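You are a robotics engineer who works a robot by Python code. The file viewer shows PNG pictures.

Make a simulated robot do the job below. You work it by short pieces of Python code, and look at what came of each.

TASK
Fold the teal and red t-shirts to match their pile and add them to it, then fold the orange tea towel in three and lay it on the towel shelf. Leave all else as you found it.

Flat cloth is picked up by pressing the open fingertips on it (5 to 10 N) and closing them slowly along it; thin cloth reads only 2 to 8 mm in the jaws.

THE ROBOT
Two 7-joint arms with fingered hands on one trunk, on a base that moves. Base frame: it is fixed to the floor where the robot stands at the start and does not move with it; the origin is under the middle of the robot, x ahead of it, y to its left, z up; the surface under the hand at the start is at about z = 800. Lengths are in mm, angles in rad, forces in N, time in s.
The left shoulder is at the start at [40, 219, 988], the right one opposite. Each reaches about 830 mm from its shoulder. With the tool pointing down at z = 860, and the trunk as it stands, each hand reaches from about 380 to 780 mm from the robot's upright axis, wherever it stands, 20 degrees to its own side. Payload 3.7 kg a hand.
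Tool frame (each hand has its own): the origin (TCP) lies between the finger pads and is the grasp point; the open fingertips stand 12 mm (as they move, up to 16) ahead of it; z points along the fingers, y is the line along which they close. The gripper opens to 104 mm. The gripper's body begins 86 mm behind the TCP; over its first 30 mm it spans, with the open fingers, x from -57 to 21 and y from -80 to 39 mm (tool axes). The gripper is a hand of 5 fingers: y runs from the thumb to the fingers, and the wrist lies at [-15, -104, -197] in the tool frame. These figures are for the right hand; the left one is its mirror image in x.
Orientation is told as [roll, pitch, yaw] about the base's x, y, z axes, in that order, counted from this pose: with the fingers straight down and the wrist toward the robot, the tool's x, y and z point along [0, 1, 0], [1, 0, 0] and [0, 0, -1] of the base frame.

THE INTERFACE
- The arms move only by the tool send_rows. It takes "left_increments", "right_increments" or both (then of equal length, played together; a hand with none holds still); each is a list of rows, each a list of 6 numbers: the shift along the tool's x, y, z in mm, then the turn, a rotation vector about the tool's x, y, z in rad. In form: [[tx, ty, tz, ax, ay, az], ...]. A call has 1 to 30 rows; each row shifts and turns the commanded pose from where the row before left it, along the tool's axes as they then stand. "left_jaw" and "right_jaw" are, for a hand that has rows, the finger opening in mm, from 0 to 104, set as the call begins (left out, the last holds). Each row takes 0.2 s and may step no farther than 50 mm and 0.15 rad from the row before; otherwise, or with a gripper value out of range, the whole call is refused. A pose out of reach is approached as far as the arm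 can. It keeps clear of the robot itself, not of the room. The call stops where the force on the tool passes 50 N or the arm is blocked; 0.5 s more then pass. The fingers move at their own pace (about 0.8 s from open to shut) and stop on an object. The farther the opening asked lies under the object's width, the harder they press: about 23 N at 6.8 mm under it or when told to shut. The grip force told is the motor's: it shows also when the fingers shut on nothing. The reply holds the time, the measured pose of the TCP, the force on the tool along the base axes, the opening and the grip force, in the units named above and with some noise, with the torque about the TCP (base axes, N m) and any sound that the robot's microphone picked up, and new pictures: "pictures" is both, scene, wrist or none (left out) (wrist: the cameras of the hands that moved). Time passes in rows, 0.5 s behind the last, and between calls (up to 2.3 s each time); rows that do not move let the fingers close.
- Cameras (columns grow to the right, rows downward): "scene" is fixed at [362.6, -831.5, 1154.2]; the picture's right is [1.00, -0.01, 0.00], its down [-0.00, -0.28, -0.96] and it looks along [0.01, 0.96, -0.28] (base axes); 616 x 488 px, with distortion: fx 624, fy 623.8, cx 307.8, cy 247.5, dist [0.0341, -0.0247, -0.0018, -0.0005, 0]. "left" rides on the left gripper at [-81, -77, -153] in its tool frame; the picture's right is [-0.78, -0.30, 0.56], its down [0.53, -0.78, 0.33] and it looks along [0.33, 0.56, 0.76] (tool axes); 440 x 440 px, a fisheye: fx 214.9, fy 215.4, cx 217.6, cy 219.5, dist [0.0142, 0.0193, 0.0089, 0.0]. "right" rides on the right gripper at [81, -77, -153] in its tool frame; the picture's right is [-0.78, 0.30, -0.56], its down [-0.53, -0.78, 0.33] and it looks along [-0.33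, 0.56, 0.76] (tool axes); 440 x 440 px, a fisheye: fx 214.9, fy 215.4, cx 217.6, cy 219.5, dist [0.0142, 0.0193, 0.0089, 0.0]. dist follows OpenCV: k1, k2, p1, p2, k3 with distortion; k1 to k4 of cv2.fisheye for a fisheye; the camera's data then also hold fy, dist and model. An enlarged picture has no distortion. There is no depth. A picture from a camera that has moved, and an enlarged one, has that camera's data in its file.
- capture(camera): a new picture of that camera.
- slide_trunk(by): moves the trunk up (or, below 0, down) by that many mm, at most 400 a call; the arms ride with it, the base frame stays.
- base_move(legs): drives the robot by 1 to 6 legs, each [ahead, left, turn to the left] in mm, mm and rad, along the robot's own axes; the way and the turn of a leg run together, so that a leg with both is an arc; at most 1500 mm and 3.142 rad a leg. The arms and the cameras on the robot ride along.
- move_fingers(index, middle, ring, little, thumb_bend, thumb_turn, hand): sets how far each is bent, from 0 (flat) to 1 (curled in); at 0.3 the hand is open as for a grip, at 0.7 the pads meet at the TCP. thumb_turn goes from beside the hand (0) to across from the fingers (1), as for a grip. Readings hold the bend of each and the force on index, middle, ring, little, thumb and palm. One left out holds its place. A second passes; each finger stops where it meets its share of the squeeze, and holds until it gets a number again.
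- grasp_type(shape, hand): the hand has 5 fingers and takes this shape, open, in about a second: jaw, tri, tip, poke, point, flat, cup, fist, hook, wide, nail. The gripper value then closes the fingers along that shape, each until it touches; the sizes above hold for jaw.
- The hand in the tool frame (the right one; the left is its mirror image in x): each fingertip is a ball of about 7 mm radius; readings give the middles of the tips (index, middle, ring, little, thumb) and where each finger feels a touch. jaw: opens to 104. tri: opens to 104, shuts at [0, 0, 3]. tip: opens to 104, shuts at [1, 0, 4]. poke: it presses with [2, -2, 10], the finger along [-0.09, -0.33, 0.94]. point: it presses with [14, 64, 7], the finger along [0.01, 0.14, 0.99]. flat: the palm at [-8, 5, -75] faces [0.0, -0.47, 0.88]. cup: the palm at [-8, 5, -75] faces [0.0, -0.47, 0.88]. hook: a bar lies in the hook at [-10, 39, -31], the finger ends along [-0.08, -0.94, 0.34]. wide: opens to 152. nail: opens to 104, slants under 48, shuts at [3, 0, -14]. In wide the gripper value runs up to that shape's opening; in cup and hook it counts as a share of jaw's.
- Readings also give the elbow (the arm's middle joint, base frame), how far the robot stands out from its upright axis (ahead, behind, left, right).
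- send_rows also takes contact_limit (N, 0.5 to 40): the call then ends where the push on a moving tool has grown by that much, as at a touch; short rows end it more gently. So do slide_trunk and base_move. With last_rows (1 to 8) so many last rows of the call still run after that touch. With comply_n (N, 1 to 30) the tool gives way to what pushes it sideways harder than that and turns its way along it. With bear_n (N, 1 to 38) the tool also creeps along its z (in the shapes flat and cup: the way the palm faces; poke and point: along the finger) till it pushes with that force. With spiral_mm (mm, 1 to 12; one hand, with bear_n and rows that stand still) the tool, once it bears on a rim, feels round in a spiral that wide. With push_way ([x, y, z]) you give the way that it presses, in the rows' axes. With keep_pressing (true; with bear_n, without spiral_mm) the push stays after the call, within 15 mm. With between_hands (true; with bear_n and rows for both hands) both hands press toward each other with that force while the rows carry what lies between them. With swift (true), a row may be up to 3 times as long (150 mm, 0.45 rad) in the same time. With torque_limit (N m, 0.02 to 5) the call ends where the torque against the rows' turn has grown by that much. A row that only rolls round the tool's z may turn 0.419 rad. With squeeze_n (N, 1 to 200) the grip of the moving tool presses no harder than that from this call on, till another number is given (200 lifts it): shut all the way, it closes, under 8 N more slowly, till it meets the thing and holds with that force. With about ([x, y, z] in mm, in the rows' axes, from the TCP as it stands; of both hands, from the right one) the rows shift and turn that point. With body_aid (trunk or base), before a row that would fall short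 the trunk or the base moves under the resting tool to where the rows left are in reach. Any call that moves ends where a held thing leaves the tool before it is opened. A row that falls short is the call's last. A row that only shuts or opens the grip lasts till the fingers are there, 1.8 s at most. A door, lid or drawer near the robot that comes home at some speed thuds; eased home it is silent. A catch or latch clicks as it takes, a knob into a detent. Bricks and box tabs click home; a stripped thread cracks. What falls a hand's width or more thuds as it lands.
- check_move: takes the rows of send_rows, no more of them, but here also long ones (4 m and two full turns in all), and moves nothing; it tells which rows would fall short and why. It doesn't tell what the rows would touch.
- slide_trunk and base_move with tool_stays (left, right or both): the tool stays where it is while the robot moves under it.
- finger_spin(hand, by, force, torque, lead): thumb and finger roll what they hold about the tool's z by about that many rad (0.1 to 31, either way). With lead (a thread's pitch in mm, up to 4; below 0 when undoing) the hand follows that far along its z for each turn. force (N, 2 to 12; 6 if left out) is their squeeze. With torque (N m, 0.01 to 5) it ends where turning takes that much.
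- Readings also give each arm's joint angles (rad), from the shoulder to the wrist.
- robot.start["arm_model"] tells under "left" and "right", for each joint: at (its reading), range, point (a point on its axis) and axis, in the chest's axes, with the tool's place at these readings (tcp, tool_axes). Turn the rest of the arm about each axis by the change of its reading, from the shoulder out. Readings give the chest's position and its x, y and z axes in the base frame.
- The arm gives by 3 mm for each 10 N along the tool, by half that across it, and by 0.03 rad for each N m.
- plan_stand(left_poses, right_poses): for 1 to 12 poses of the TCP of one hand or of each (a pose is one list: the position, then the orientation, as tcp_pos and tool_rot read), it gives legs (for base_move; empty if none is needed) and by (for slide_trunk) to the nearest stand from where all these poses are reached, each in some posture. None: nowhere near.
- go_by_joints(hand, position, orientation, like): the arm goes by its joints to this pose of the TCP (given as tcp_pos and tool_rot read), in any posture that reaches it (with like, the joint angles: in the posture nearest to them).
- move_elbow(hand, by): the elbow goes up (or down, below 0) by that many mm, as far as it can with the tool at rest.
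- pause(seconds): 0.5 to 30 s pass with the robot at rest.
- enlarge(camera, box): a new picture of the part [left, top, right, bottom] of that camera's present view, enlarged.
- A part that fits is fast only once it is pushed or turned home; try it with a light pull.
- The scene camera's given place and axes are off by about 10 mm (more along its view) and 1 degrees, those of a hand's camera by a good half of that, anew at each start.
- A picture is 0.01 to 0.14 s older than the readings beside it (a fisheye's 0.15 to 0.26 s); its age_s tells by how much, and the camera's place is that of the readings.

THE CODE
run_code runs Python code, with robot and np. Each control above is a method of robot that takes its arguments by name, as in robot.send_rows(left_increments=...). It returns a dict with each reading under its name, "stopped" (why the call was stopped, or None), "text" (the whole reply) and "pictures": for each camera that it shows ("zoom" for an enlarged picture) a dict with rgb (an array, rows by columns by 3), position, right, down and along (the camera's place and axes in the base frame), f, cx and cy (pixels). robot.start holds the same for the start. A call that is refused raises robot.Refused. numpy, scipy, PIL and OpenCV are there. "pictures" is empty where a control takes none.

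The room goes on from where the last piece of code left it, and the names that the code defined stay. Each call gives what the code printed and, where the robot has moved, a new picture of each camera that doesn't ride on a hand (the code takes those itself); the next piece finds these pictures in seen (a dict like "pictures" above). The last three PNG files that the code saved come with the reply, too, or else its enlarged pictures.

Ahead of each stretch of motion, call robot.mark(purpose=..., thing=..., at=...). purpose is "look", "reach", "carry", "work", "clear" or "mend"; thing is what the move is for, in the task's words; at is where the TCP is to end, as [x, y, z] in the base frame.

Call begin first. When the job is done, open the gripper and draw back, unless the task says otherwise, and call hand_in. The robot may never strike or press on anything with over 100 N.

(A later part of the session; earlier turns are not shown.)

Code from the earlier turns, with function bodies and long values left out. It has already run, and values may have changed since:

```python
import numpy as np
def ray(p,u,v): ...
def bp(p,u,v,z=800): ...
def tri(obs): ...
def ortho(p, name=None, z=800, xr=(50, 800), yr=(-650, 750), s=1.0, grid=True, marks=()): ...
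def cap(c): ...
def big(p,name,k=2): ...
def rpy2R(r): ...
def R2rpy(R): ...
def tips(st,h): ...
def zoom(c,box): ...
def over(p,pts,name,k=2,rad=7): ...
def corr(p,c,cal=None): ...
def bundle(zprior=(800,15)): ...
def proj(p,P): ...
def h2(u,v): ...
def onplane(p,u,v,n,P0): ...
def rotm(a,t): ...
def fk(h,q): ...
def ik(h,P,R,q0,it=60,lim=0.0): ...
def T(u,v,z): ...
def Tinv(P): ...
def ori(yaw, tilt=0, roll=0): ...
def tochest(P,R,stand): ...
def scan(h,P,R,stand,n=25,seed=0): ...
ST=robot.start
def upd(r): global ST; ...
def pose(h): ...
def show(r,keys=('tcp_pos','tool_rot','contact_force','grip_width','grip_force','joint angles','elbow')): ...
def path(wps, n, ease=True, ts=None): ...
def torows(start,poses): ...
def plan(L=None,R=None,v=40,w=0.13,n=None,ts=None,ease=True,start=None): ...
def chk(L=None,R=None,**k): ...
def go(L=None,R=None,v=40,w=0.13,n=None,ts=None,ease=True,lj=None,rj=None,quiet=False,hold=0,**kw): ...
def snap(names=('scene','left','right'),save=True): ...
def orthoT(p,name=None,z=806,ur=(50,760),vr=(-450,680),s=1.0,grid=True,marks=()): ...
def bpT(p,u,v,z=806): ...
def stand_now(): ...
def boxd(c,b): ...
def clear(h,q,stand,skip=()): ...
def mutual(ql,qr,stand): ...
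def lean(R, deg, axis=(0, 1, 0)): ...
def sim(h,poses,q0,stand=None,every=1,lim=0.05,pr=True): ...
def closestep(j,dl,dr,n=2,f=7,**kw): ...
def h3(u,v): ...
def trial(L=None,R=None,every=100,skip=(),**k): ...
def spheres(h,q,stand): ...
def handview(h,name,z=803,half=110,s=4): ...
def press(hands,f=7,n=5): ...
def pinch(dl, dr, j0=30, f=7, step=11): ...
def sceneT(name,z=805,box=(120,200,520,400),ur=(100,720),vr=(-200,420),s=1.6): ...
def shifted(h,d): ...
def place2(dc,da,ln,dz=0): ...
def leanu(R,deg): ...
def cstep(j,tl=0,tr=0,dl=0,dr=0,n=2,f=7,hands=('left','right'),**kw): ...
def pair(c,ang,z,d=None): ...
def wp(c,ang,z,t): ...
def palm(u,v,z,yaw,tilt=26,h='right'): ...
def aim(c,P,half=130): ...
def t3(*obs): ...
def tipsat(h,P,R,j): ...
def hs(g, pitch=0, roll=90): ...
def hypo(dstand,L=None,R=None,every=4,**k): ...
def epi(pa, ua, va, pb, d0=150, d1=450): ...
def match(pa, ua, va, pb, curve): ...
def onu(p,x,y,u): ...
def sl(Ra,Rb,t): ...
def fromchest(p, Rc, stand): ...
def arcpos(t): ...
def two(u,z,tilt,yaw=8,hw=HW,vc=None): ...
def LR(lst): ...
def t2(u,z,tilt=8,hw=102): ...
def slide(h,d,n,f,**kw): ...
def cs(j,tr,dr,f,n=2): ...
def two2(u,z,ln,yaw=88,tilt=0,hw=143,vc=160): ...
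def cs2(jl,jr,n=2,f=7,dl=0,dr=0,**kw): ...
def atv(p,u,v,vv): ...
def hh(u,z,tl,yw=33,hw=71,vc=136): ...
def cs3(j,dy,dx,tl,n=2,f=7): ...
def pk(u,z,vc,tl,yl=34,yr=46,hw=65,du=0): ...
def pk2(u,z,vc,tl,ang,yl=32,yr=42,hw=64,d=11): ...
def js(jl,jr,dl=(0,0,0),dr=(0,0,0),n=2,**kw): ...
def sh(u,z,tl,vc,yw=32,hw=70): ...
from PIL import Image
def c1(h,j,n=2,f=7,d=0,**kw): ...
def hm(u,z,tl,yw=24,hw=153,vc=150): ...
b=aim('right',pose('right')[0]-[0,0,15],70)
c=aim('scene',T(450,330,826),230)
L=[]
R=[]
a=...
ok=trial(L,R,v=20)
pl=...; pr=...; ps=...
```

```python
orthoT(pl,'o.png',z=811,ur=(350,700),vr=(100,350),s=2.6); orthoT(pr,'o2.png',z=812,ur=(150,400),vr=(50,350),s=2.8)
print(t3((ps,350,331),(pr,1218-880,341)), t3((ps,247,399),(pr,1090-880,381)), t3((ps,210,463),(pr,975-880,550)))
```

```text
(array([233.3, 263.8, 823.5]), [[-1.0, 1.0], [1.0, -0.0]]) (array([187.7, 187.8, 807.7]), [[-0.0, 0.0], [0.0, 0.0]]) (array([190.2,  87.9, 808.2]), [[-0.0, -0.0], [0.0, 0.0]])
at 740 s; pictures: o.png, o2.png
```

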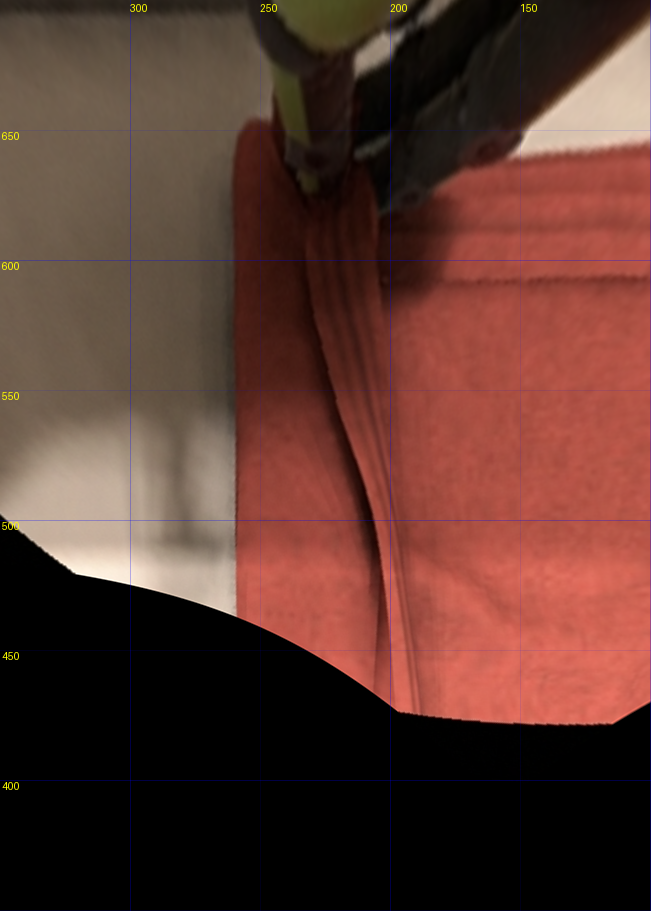

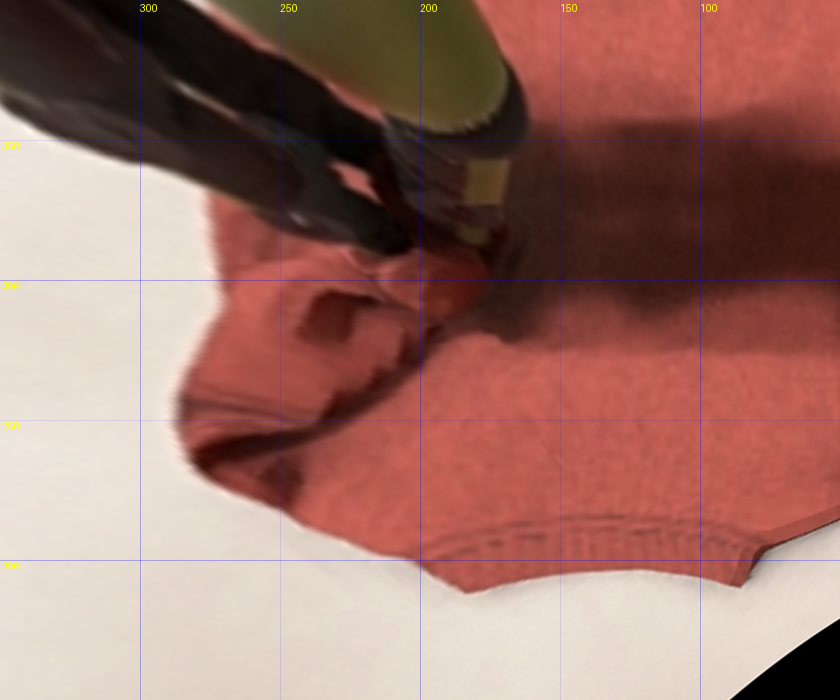

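```python
L=[(T(612,226,830),lean(ori(-82,-16),-26))]; R=[(T(300,138,842),ori(88,22)),(T(298,116,832),ori(88,22))]
ok=trial(L,R,v=14); print(ok)
if ok[0] and ok[1]>12:
    go(L,R,v=14)
    ps=corr(zoom('scene',(120,200,520,400)),'scene'); big(ps,'a.png')
    pl=corr(cap('left'),'left'); pr=corr(cap('right'),'right')
    orthoT(pl,'o.png',z=811,ur=(350,700),vr=(100,350),s=2.6); orthoT(pr,'o2.png',z=814,ur=(150,400),vr=(50,350),s=2.8)
```

```text
clear {'left': ((43, 'fore', 'shelf'), 0), 'right': ((70, 'fore', 'pile'), 4)} mutual ((110, 'cam', 'knuckle'), 0) end q {'left': [1.5, 0.35, -1.74, 1.12, 1.5, -0.76, -0.7], 'right': [1.07, 0.95, -1.47, 2.11, 1.79, -0.54, -0.75]}
5 rows; every row is in reach
left fingertips at the last pose, as now bent (base frame): [[627.0, 171.0, 823.0], [641.0, 174.0, 830.0], [654.0, 179.0, 841.0], [662.0, 174.0, 859.0], [629.0, 185.0, 830.0]]
right fingertips at the last pose, as now bent (base frame): [[299.0, 103.0, 831.0], [319.0, 99.0, 831.0], [333.0, 93.0, 831.0], [348.0, 88.0, 845.0], [306.0, 90.0, 829.0]]
(True, 43, 110)
t 743.8 stopped: None base [-28.7, 151.4, -0.072] chest [-26.6, 152.3, 1112.5]
  left T [614.0, 225.0, 830.0] tcp_pos=[628.9, 178.9, 830.0] tool_rot=[0.459, 0.198, -1.395] contact_force=[-0.2, 0.6, 0.2] grip_width=3.0 grip_force=22.4 joint angles=[1.503, 0.344, -1.735, 1.114, 1.499, -0.768, -0.698] elbow=[335.4, 438.0, 1088.0]
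  right T [299.0, 114.0, 832.0] tcp_pos=[306.2, 91.6, 831.5] tool_rot=[0.003, -0.384, 1.457] contact_force=[1.8, 0.5, -0.5] grip_width=2.3 grip_force=22.0 joint angles=[1.056, 0.953, -1.461, 2.115, 1.78, -0.546, -0.745] elbow=[150.3, -327.3, 1018.5]
   left joints allow a turn about the tool's z of: [0.698, -2.618] | right joints allow a turn about the tool's z of: [0.175, -3.142]
at 744 s; pictures: scene, a.png, o.png, o2.png
```

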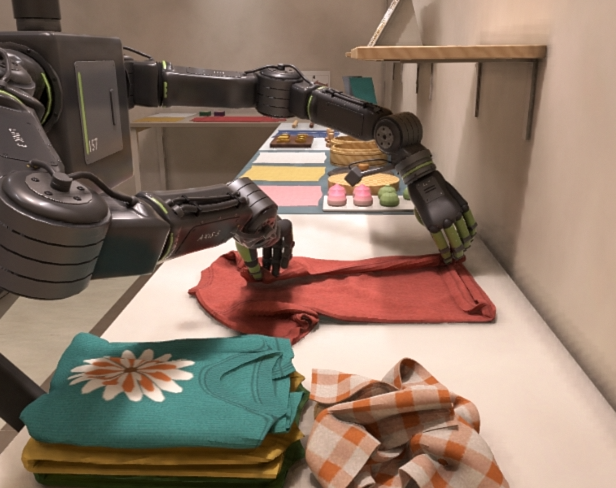

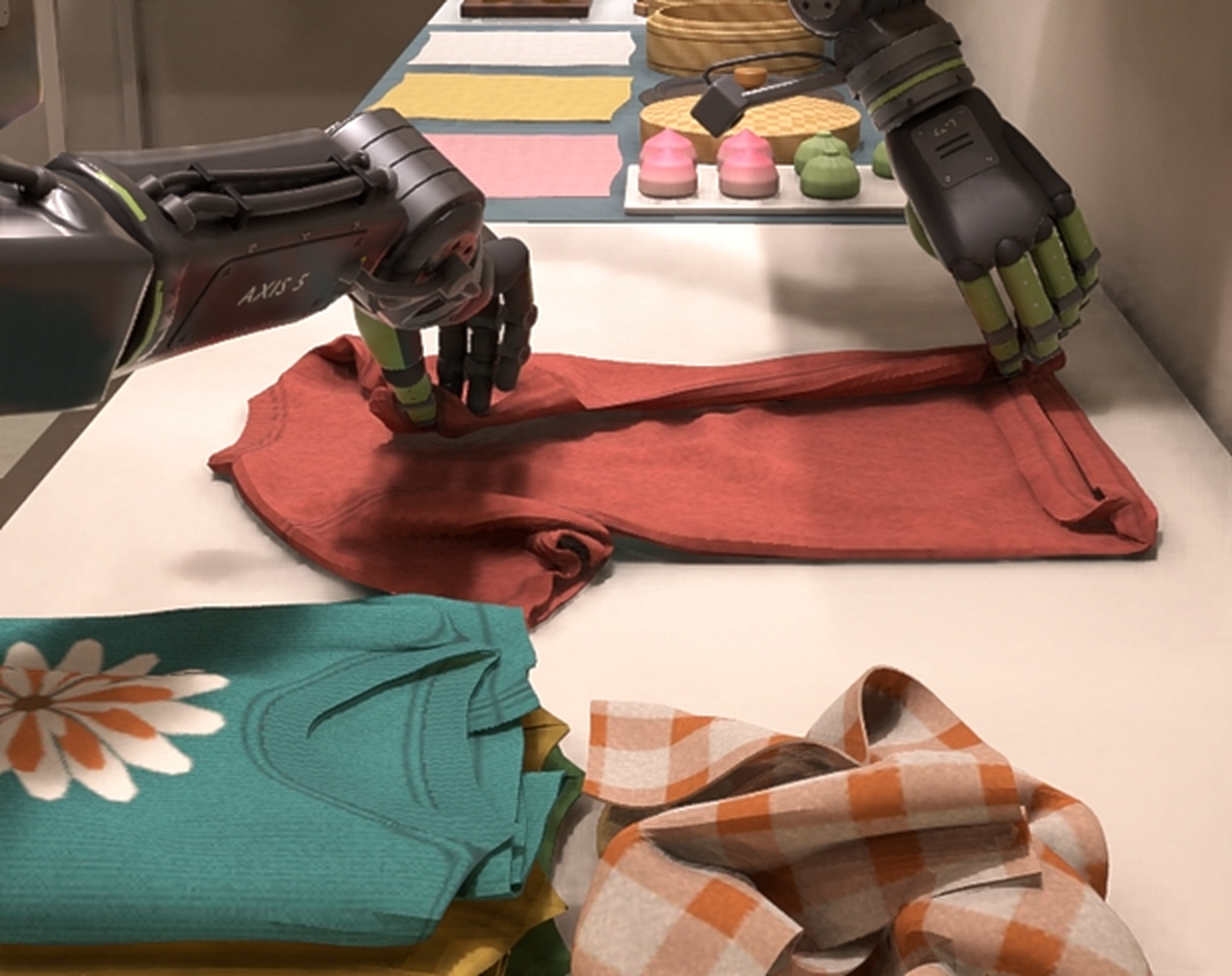

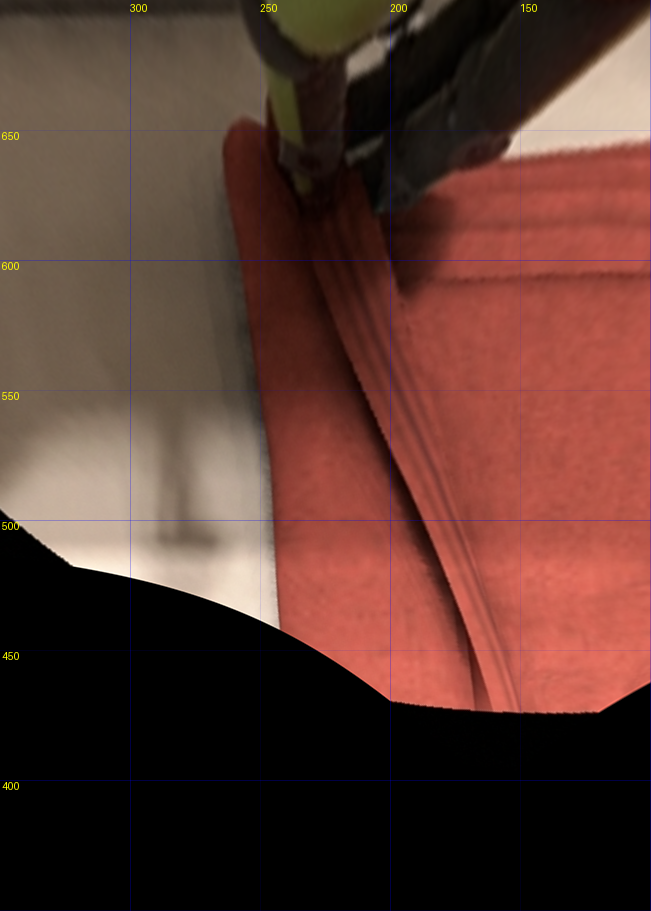

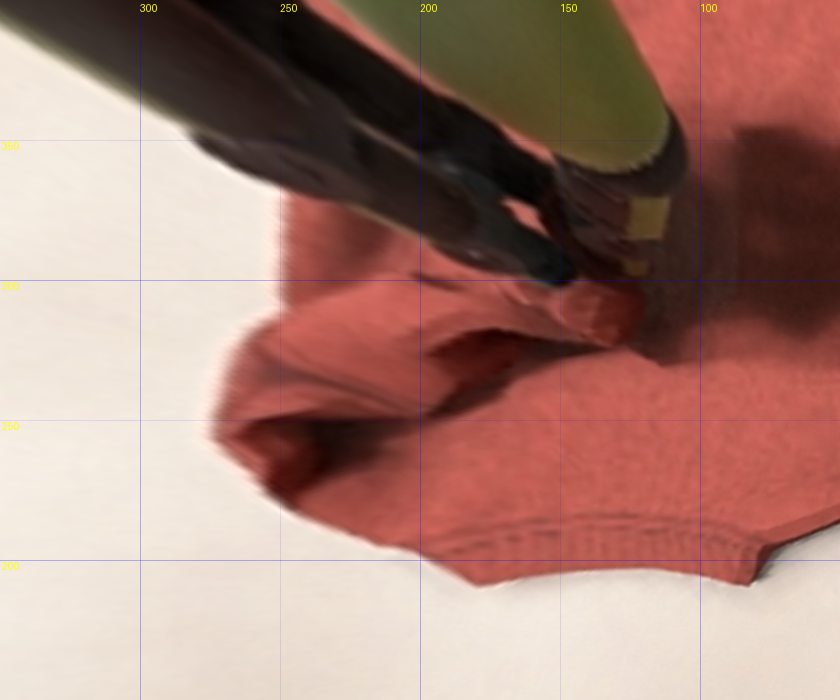

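```python
L=[(T(614,215,828),lean(ori(-82,-16),-26)),(T(614,198,831),lean(ori(-82,-16),-26))]; R=[(T(296,112,830),ori(88,22)),(T(286,104,828),ori(88,22))]
go(L,R,n=5,lj=26,quiet=True,ease=False)
L=[(T(614,178,835),lean(ori(-82,-16),-26)),(T(610,160,880),lean(ori(-82,-10),-24))]; R=[(T(286,80,828),ori(88,22)),(T(288,58,833),ori(88,20)),(T(292,45,885),ori(88,12))]
ok=trial(L,R,n=10); print(ok)
if ok[0] and ok[1]>12:
    go(L,R,n=10,rj=26)
    ps=sceneT('s.png',z=810,ur=(100,720),vr=(-150,470),s=1.5); big(ps,'a.png')
    pl=corr(cap('left'),'left'); pr=corr(cap('right'),'right')
    Image.fromarray(np.hstack([np.array(Image.fromarray(p['rgb']).resize((880,880),Image.LANCZOS)) for p in (pl,pr)])).save('h.png')
```

```text
clear {'left': ((1, 'wrist', 'shelf'), 9), 'right': ((52, 'wrist', 'pile'), 3)} mutual ((144, 'cam', 'knuckle'), 0) end q {'left': [1.53, 0.24, -1.64, 1.05, 1.59, -0.82, -0.73], 'right': [1.24, 1.13, -1.41, 2.22, 1.86, -0.8, -0.66]}
10 rows; every row is in reach
left fingertips at the last pose, as now bent (base frame): [[619.0, 95.0, 872.0], [634.0, 96.0, 879.0], [648.0, 97.0, 889.0], [657.0, 94.0, 906.0], [619.0, 136.0, 879.0]]
right fingertips at the last pose, as now bent (base frame): [[288.0, 33.0, 883.0], [308.0, 29.0, 883.0], [322.0, 23.0, 885.0], [337.0, 20.0, 899.0], [295.0, 20.0, 883.0]]
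(True, 1, 144)
at 746 s; pictures: scene
```

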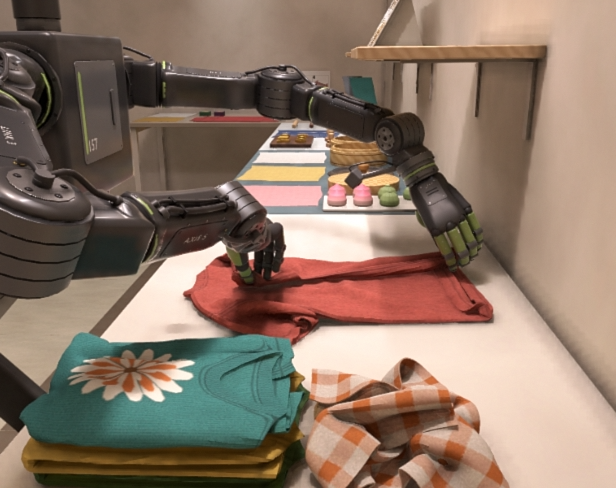

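```python
L=[(T(614,176,835),lean(ori(-82,-14),-26)),(T(610,150,862),lean(ori(-82,4),-27))]; R=[(T(286,80,828),ori(88,22)),(T(288,58,833),ori(88,20)),(T(292,45,885),ori(88,12))]
ok=trial(L,R,n=10); print(ok)
if ok[0] and ok[1]>12:
    go(L,R,n=10,rj=26)
    ps=sceneT('s.png',z=810,ur=(100,720),vr=(-150,470),s=1.5); big(ps,'a.png')
    pl=corr(cap('left'),'left'); pr=corr(cap('right'),'right')
    Image.fromarray(np.hstack([np.array(Image.fromarray(p['rgb']).resize((880,880),Image.LANCZOS)) for p in (pl,pr)])).save('h.png')
```

```text
clear {'left': ((43, 'fore', 'shelf'), 0), 'right': ((52, 'wrist', 'pile'), 3)} mutual ((143, 'cam', 'knuckle'), 0) end q {'left': [1.38, 0.34, -1.52, 1.12, 1.71, -0.63, -0.99], 'right': [1.24, 1.13, -1.41, 2.22, 1.86, -0.8, -0.66]}
10 rows; every row is in reach
left fingertips at the last pose, as now bent (base frame): [[616.0, 84.0, 858.0], [631.0, 85.0, 866.0], [645.0, 87.0, 877.0], [653.0, 87.0, 895.0], [621.0, 125.0, 857.0]]
right fingertips at the last pose, as now bent (base frame): [[288.0, 33.0, 883.0], [308.0, 29.0, 883.0], [322.0, 23.0, 885.0], [337.0, 20.0, 899.0], [295.0, 20.0, 883.0]]
(True, 43, 143)
t 748.0 stopped: None base [-28.7, 151.4, -0.072] chest [-26.8, 151.1, 1115.2]
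  left T [610.0, 151.0, 862.0] tcp_pos=[619.9, 105.1, 861.6] tool_rot=[0.472, -0.131, -1.557] contact_force=[-0.6, 0.0, -0.2] grip_width=27.3 grip_force=0.0 joint angles=[1.379, 0.356, -1.508, 1.127, 1.714, -0.628, -1.009] elbow=[331.1, 439.1, 1059.7]
  right T [293.0, 43.0, 885.0] tcp_pos=[295.4, 21.6, 884.7] tool_rot=[-0.005, -0.207, 1.466] contact_force=[0.6, 0.3, 0.0] grip_width=25.2 grip_force=0.0 joint angles=[1.213, 1.131, -1.377, 2.222, 1.843, -0.815, -0.654] elbow=[116.0, -355.0, 1063.5]
   left joints allow a turn about the tool's z of: [0.873, -0.175] | right joints allow a turn about the tool's z of: [0.698, -3.142]
at 748 s; pictures: scene, s.png, a.png, h.png
```

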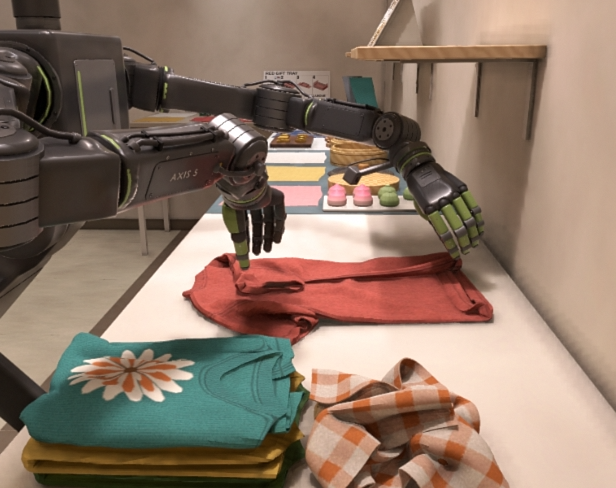

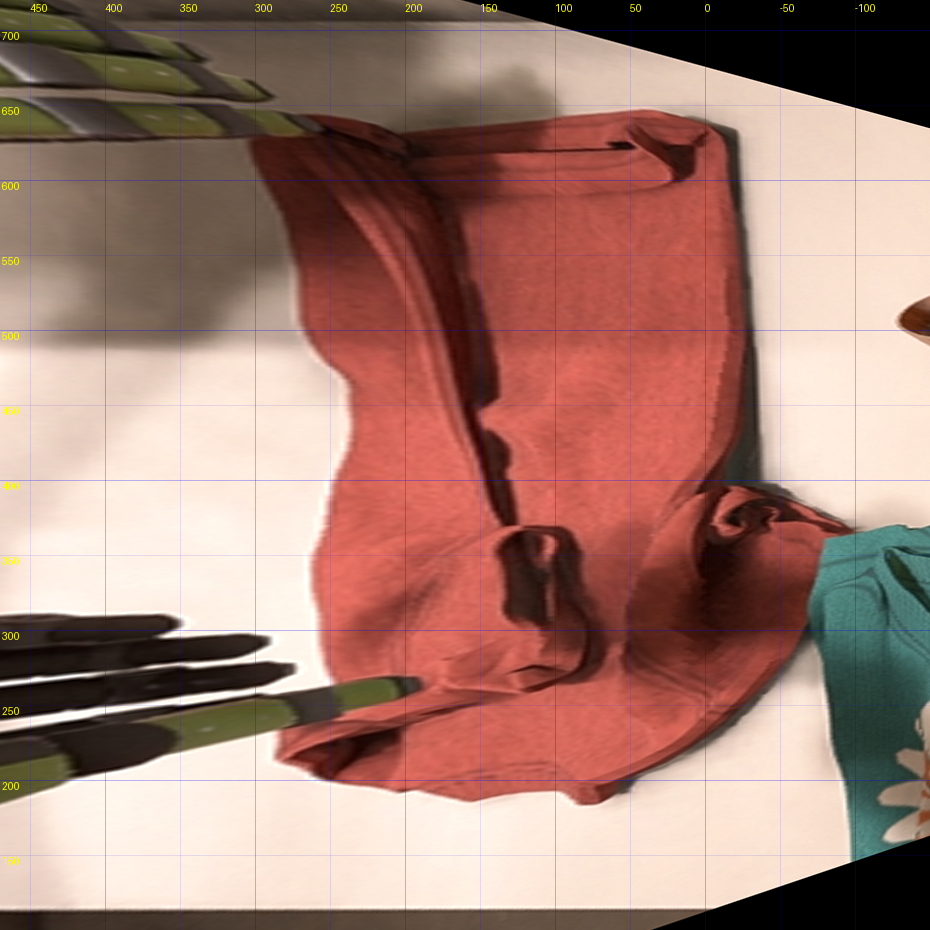

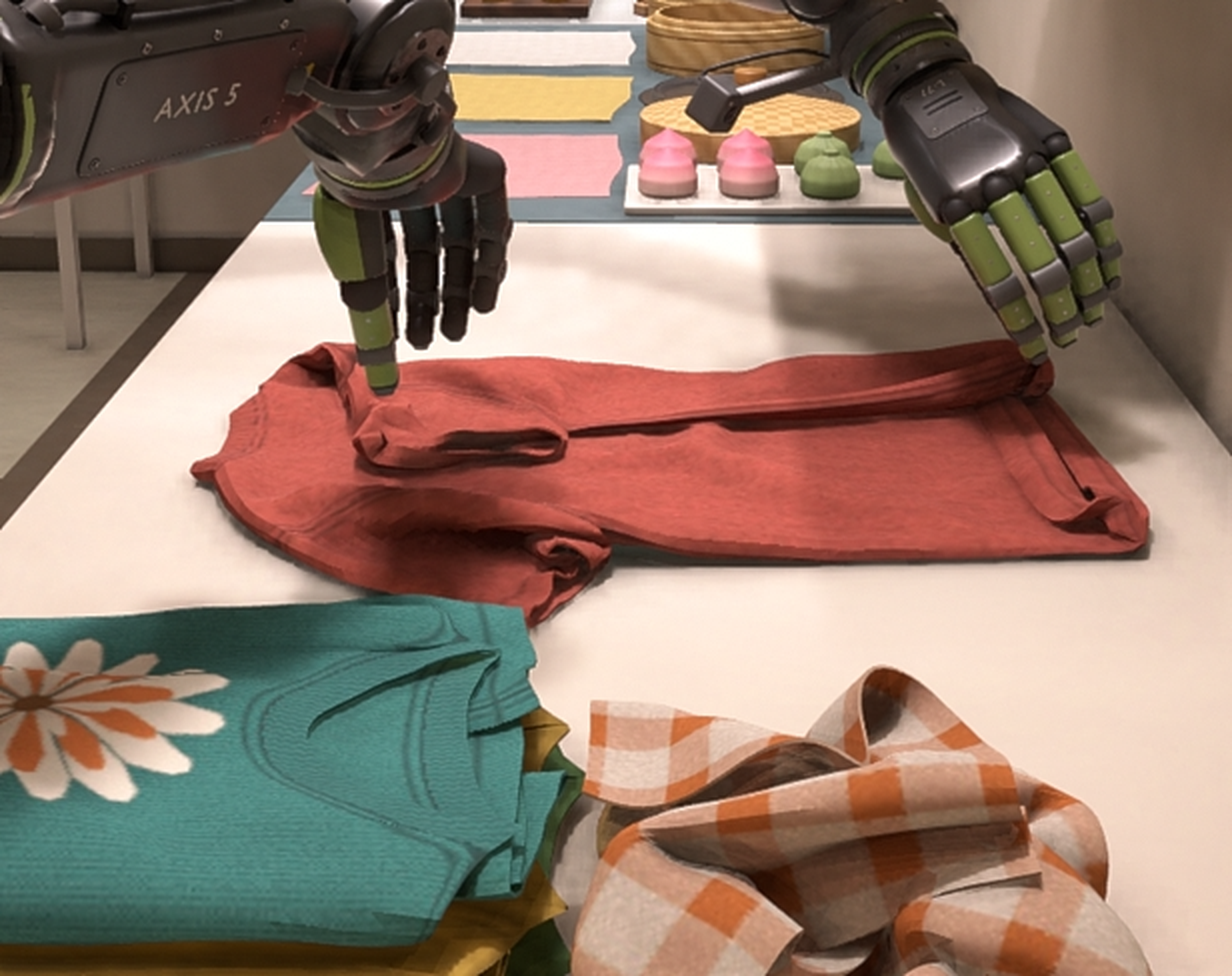

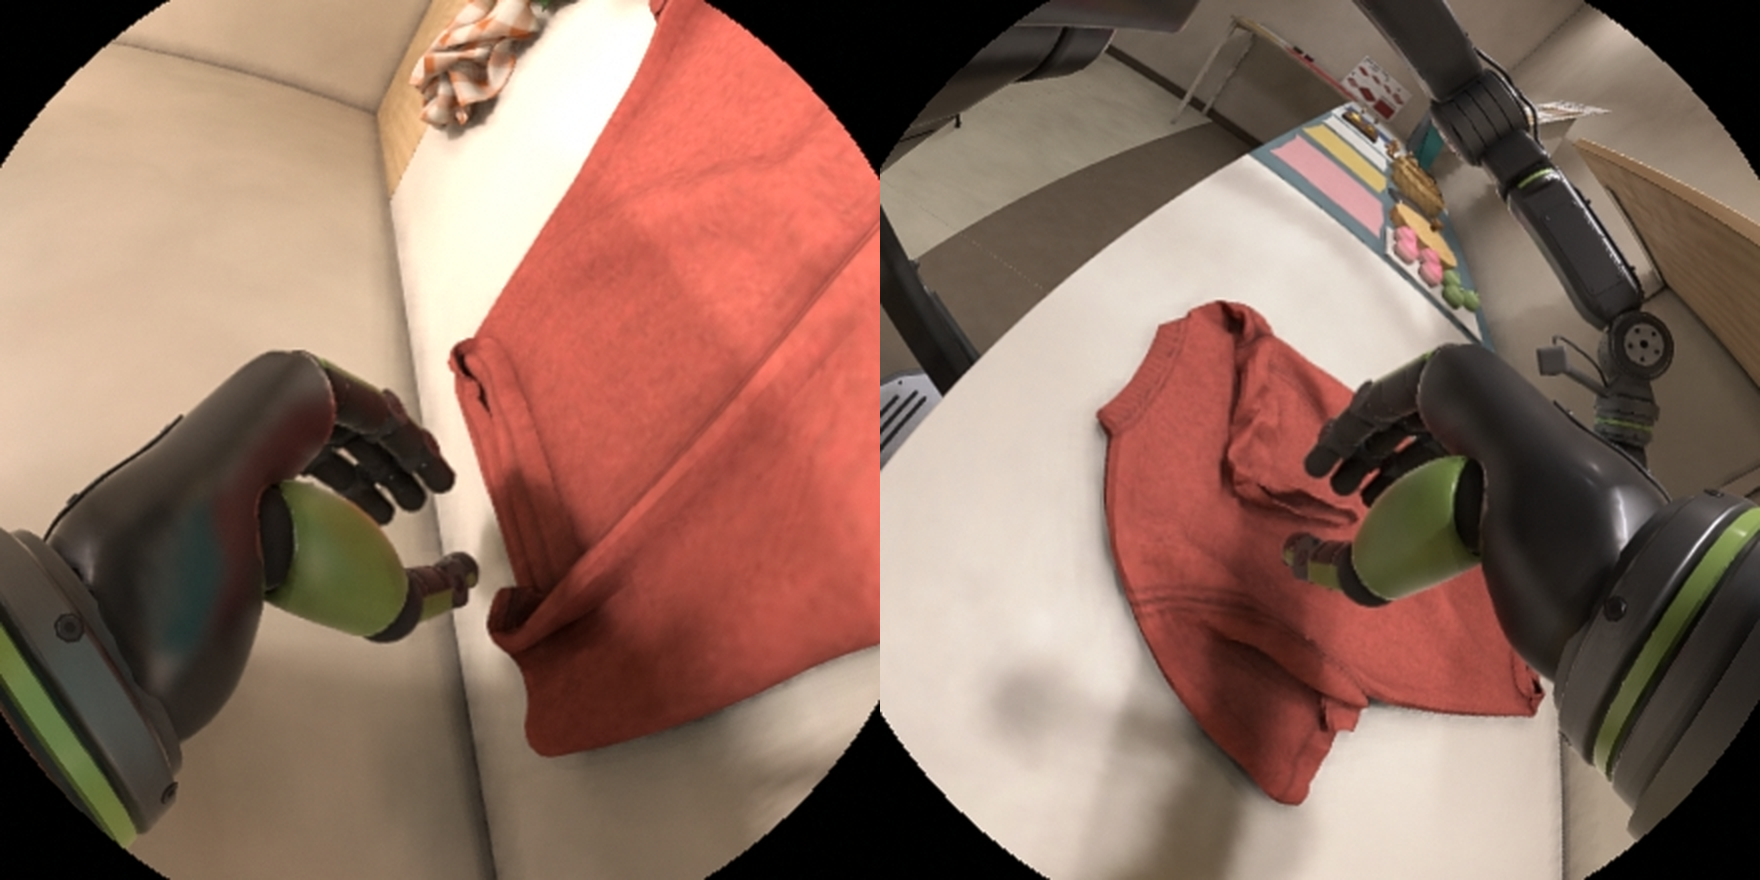

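```python
orthoT(pl,'o.png',z=811,ur=(350,700),vr=(-50,320),s=2.4); orthoT(pr,'o2.png',z=810,ur=(150,450),vr=(-130,300),s=2.4)
print(t3((ps,330,343),(pr,1222-880,300)), t3((ps,231,413),(pr,1160-880,325)), t3((ps,191,467),(pr,1097-880,413)))
b=aim('right',T(330,-30,815),90); big(b,'b.png')
```

```text
(array([218.9, 230.6, 821.7]), [[-8.0, 5.0], [6.0, 0.0]]) (array([182.3, 174.3, 804.4]), [[0.0, -0.0], [-0.0, -0.0]]) (array([183.9,  76.3, 810.5]), [[0.0, -0.0], [-0.0, -0.0]])
at 748 s; pictures: o.png, o2.png, b.png
```

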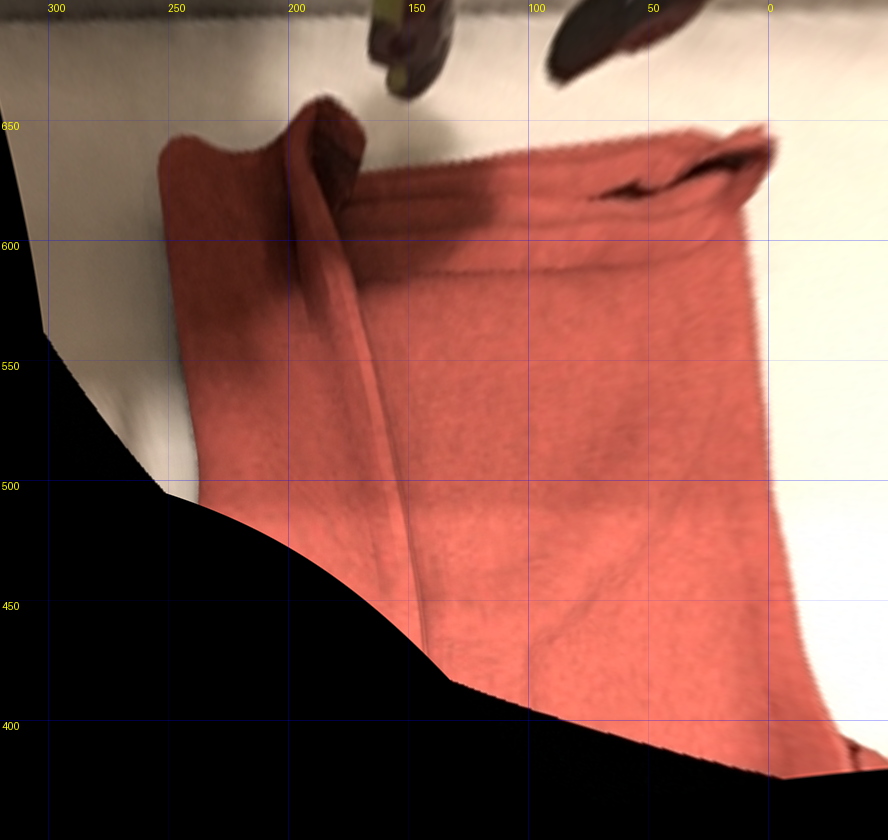

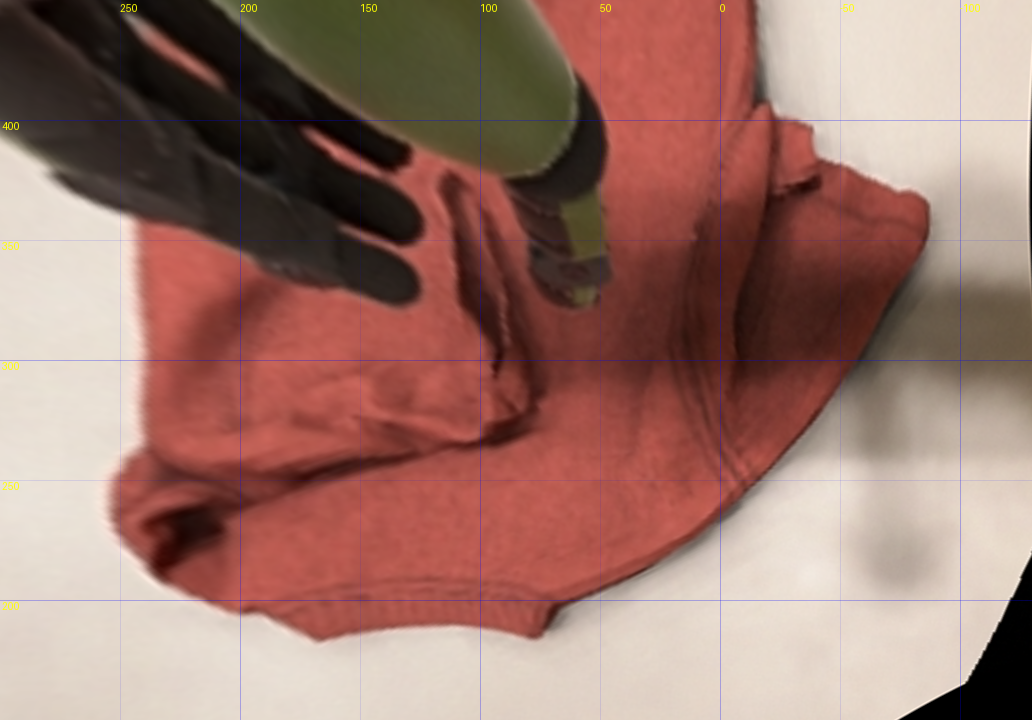

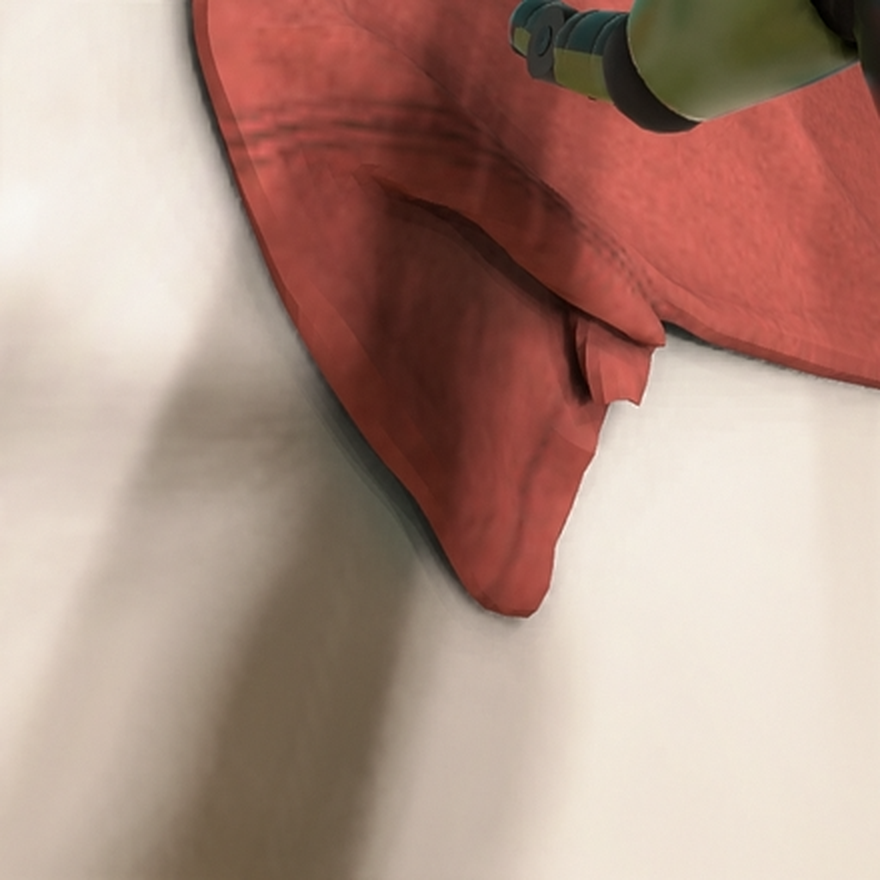

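```python
sd=np.array(stand_now()); print(sd)
cl=[(clear('left',ST['left_joint angles'],tuple(sd+[5*f,-95*f,0,0])),clear('right',ST['right_joint angles'],tuple(sd+[5*f,-95*f,0,0]))) for f in (0,.5,1)]; print(cl)
if min(min(a[0],b[0]) for a,b in cl)>20:
    robot.mark(purpose='reach',thing='red t-shirt',at=T(343,-60,817).tolist())
    r=upd(robot.base_move(legs=[[5,-95,0]])); show(r)
    L=[(T(612,20,842),lean(ori(-84,0),-22))]; R=[(T(330,-62,850),ori(68,2)),(T(341,-62,832),ori(62,0))]
    ok=trial(L,R,v=16); print(ok)
    if ok[0] and ok[1]>12 and ok[2]>15:
        go(L,R,v=16,lj=30,rj=30)
        handview('left','a.png',z=808,half=80,s=5); handview('right','b.png',z=806,half=90,s=4.5)
```

```text
[-3.79240978e+01  1.48698395e+02  1.24703875e-01  1.11520000e+03]
[((44, 'wrist', 'shelf'), (126, 'elbow', 'pile')), ((44, 'wrist', 'shelf'), (114, 'flange', 'pile')), ((44, 'wrist', 'shelf'), (95, 'palm', 'pile'))]
t 749.6 stopped: None base [-31.3, 58.9, -0.072] chest [-29.0, 55.9, 1114.4]
  left T [615.0, 55.0, 862.0] tcp_pos=[617.8, 9.6, 862.5] tool_rot=[0.472, -0.128, -1.559] contact_force=[-0.7, -0.4, -0.2] grip_width=27.2 grip_force=0.0 joint angles=[1.379, 0.354, -1.51, 1.127, 1.712, -0.628, -1.009] elbow=[330.9, 341.1, 1060.7]
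  right T [299.0, -52.0, 884.0] tcp_pos=[294.2, -73.8, 884.1] tool_rot=[-0.005, -0.212, 1.463] contact_force=[-0.3, -0.2, -0.2] grip_width=25.2 grip_force=0.0 joint angles=[1.213, 1.131, -1.377, 2.22, 1.845, -0.815, -0.658] elbow=[116.2, -452.6, 1066.4]
clear {'left': ((47, 'wrist', 'shelf'), 0), 'right': ((62, 'palm', 'pile'), 6)} mutual ((114, 'cam', 'knuckle'), 6) end q {'left': [1.39, 0.18, -1.55, 0.92, 1.73, -0.73, -0.99], 'right': [1.23, 1.02, -1.5, 2.21, 1.21, -0.86, 0.14]}
7 rows; every row is in reach
left fingertips at the last pose, as now bent (base frame): [[608.0, -45.0, 837.0], [624.0, -44.0, 843.0], [638.0, -43.0, 853.0], [647.0, -45.0, 870.0], [612.0, -4.0, 838.0]]
right fingertips at the last pose, as now bent (base frame): [[341.0, -66.0, 828.0], [355.0, -75.0, 829.0], [369.0, -83.0, 833.0], [383.0, -88.0, 845.0], [324.0, -103.0, 830.0]]
(True, 47, 114)
t 751.3 stopped: None base [-31.3, 58.9, -0.072] chest [-27.3, 56.5, 1115.0]
  left T [612.0, 21.0, 842.0] tcp_pos=[612.0, -24.3, 842.3] tool_rot=[0.384, -0.04, -1.545] contact_force=[-0.6, -0.6, 0.3] grip_width=30.6 grip_force=0.0 joint angles=[1.393, 0.185, -1.536, 0.942, 1.709, -0.733, -0.97] elbow=[342.2, 290.1, 1059.2]
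  right T [341.0, -61.0, 832.0] tcp_pos=[335.7, -86.0, 831.8] tool_rot=[-0.003, 0.004, 1.01] contact_force=[-0.4, -0.1, 0.3] grip_width=27.8 grip_force=0.0 joint angles=[1.213, 1.019, -1.475, 2.213, 1.206, -0.88, 0.143] elbow=[148.5, -435.0, 1051.3]
   left joints allow a turn about the tool's z of: [0.524, -0.175] | right joints allow a turn about the tool's z of: [2.443, -3.316]
at 751 s; pictures: scene, a.png, b.png
```

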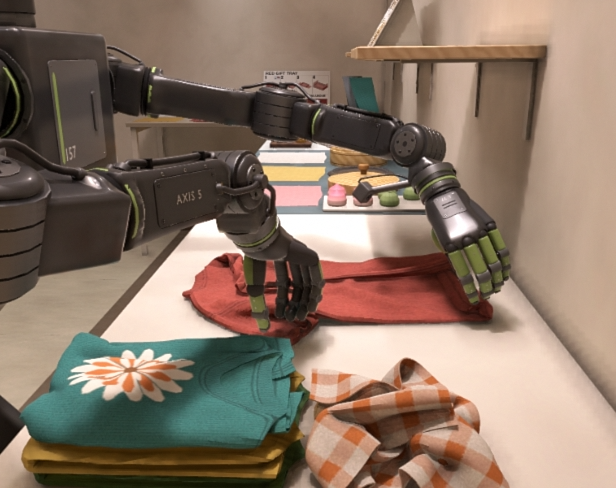

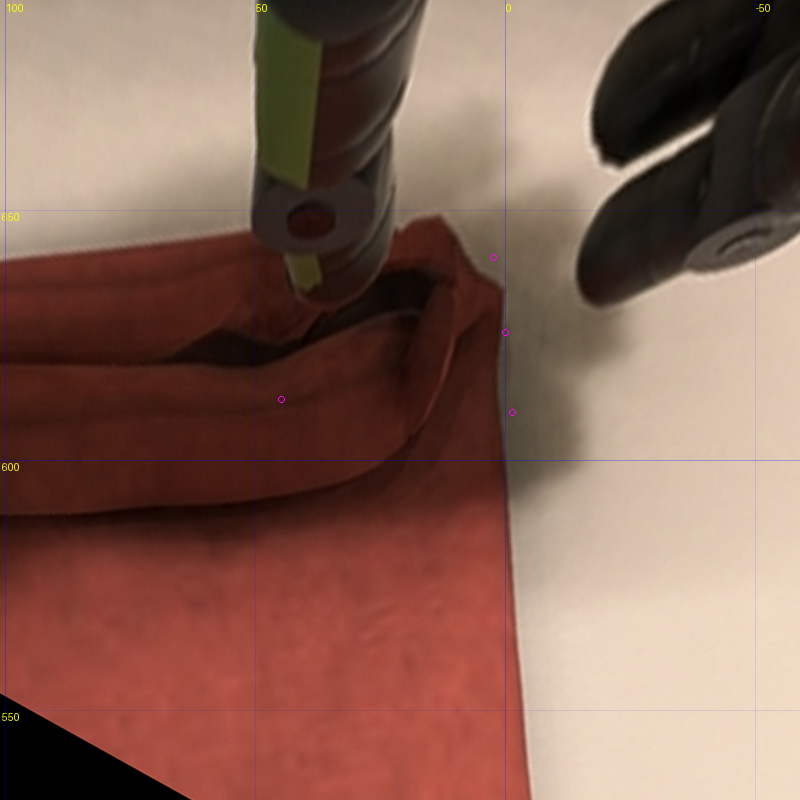

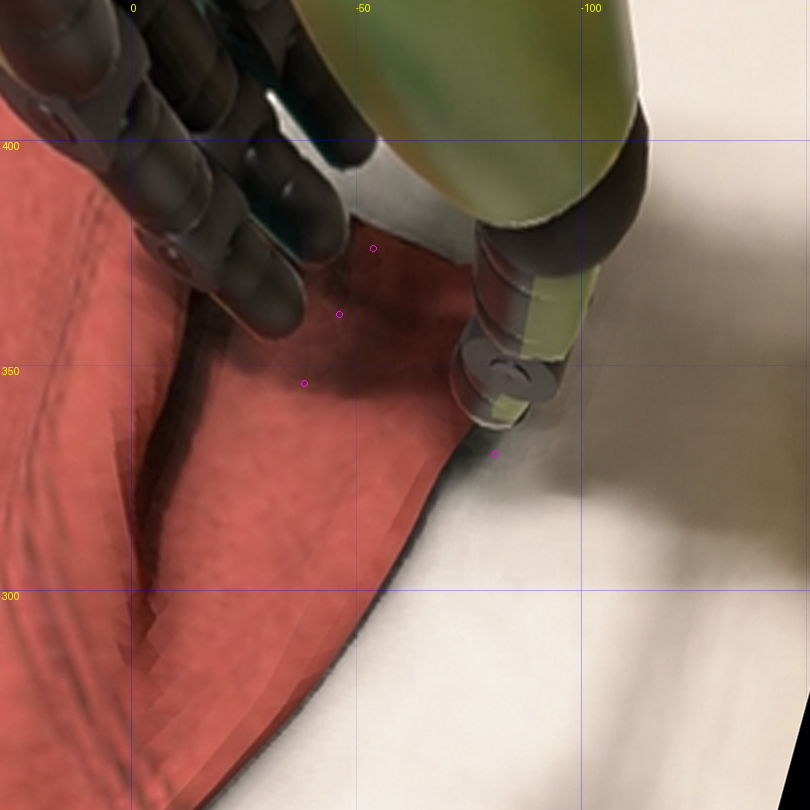

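```python
go([(T(611,14,832),lean(ori(-84,-6),-22)),(T(611,14,820),lean(ori(-84,-6),-22))],[(T(341,-62,825),ori(62,2)),(T(341,-62,817),ori(62,2))],v=9,quiet=True)
cs2(30,30,n=3,squeeze_n=22); cs2(22,22,dl=-3,dr=3); cs2(14,14,dl=-3,dr=3); cs2(7,7,dl=-2,dr=2); cs2(0,0,n=3)
go([(T(611,24,848),lean(ori(-84,-2),-22))],[(T(336,-58,852),ori(66,0))],v=12)
a=aim('left',pose('left')[0]-[0,0,15],60); big(a,'a.png'); b=aim('right',pose('right')[0]-[0,0,15],90); big(b,'b.png')
c=corr(zoom('scene',(120,200,520,400)),'scene'); big(c,'c.png')
```

```text
30 30 [('l', 4.6, 30.5, 0.0, [800.8, 807.2, 806.0]), ('r', 9.6, 28.9, 0.2, [802.3, 801.7, 801.1])] None
22 22 [('l', 3.0, 17.9, 8.8, [802.9, 808.9, 809.0]), ('r', 2.1, 17.7, 5.6, [802.9, 802.4, 804.6])] None
14 14 [('l', 5.7, 10.2, 1.8, [802.0, 807.9, 805.4]), ('r', 7.1, 10.4, 1.6, [801.7, 800.6, 801.3])] None
7 7 [('l', 7.6, 5.9, 1.7, [802.2, 806.9, 806.2]), ('r', 8.3, 7.8, 3.4, [801.6, 802.0, 801.9])] None
0 0 [('l', 6.5, 3.7, 22.1, [800.6, 807.6, 807.7]), ('r', 5.9, 1.9, 22.0, [801.8, 803.5, 803.5])] None
t 760.0 stopped: None base [-31.3, 58.9, -0.072] chest [-29.1, 57.2, 1114.0]
  left T [610.0, 27.0, 846.0] tcp_pos=[610.8, -18.4, 845.6] tool_rot=[0.375, 0.005, -1.535] contact_force=[-0.3, 0.1, 0.1] grip_width=1.6 grip_force=10.1 joint angles=[1.405, 0.176, -1.527, 0.937, 1.665, -0.78, -0.934] elbow=[340.2, 285.5, 1062.9]
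  right T [334.0, -59.0, 847.0] tcp_pos=[329.2, -83.4, 847.2] tool_rot=[-0.003, 0.003, 1.081] contact_force=[0.4, 0.3, -0.7] grip_width=1.9 grip_force=22.5 joint angles=[1.237, 1.025, -1.447, 2.225, 1.3, -0.906, 0.052] elbow=[143.5, -435.8, 1060.4]
   left joints allow a turn about the tool's z of: [0.349, -0.175] | right joints allow a turn about the tool's z of: [2.443, -3.316]
at 760 s; pictures: scene, a.png, b.png, c.png
```

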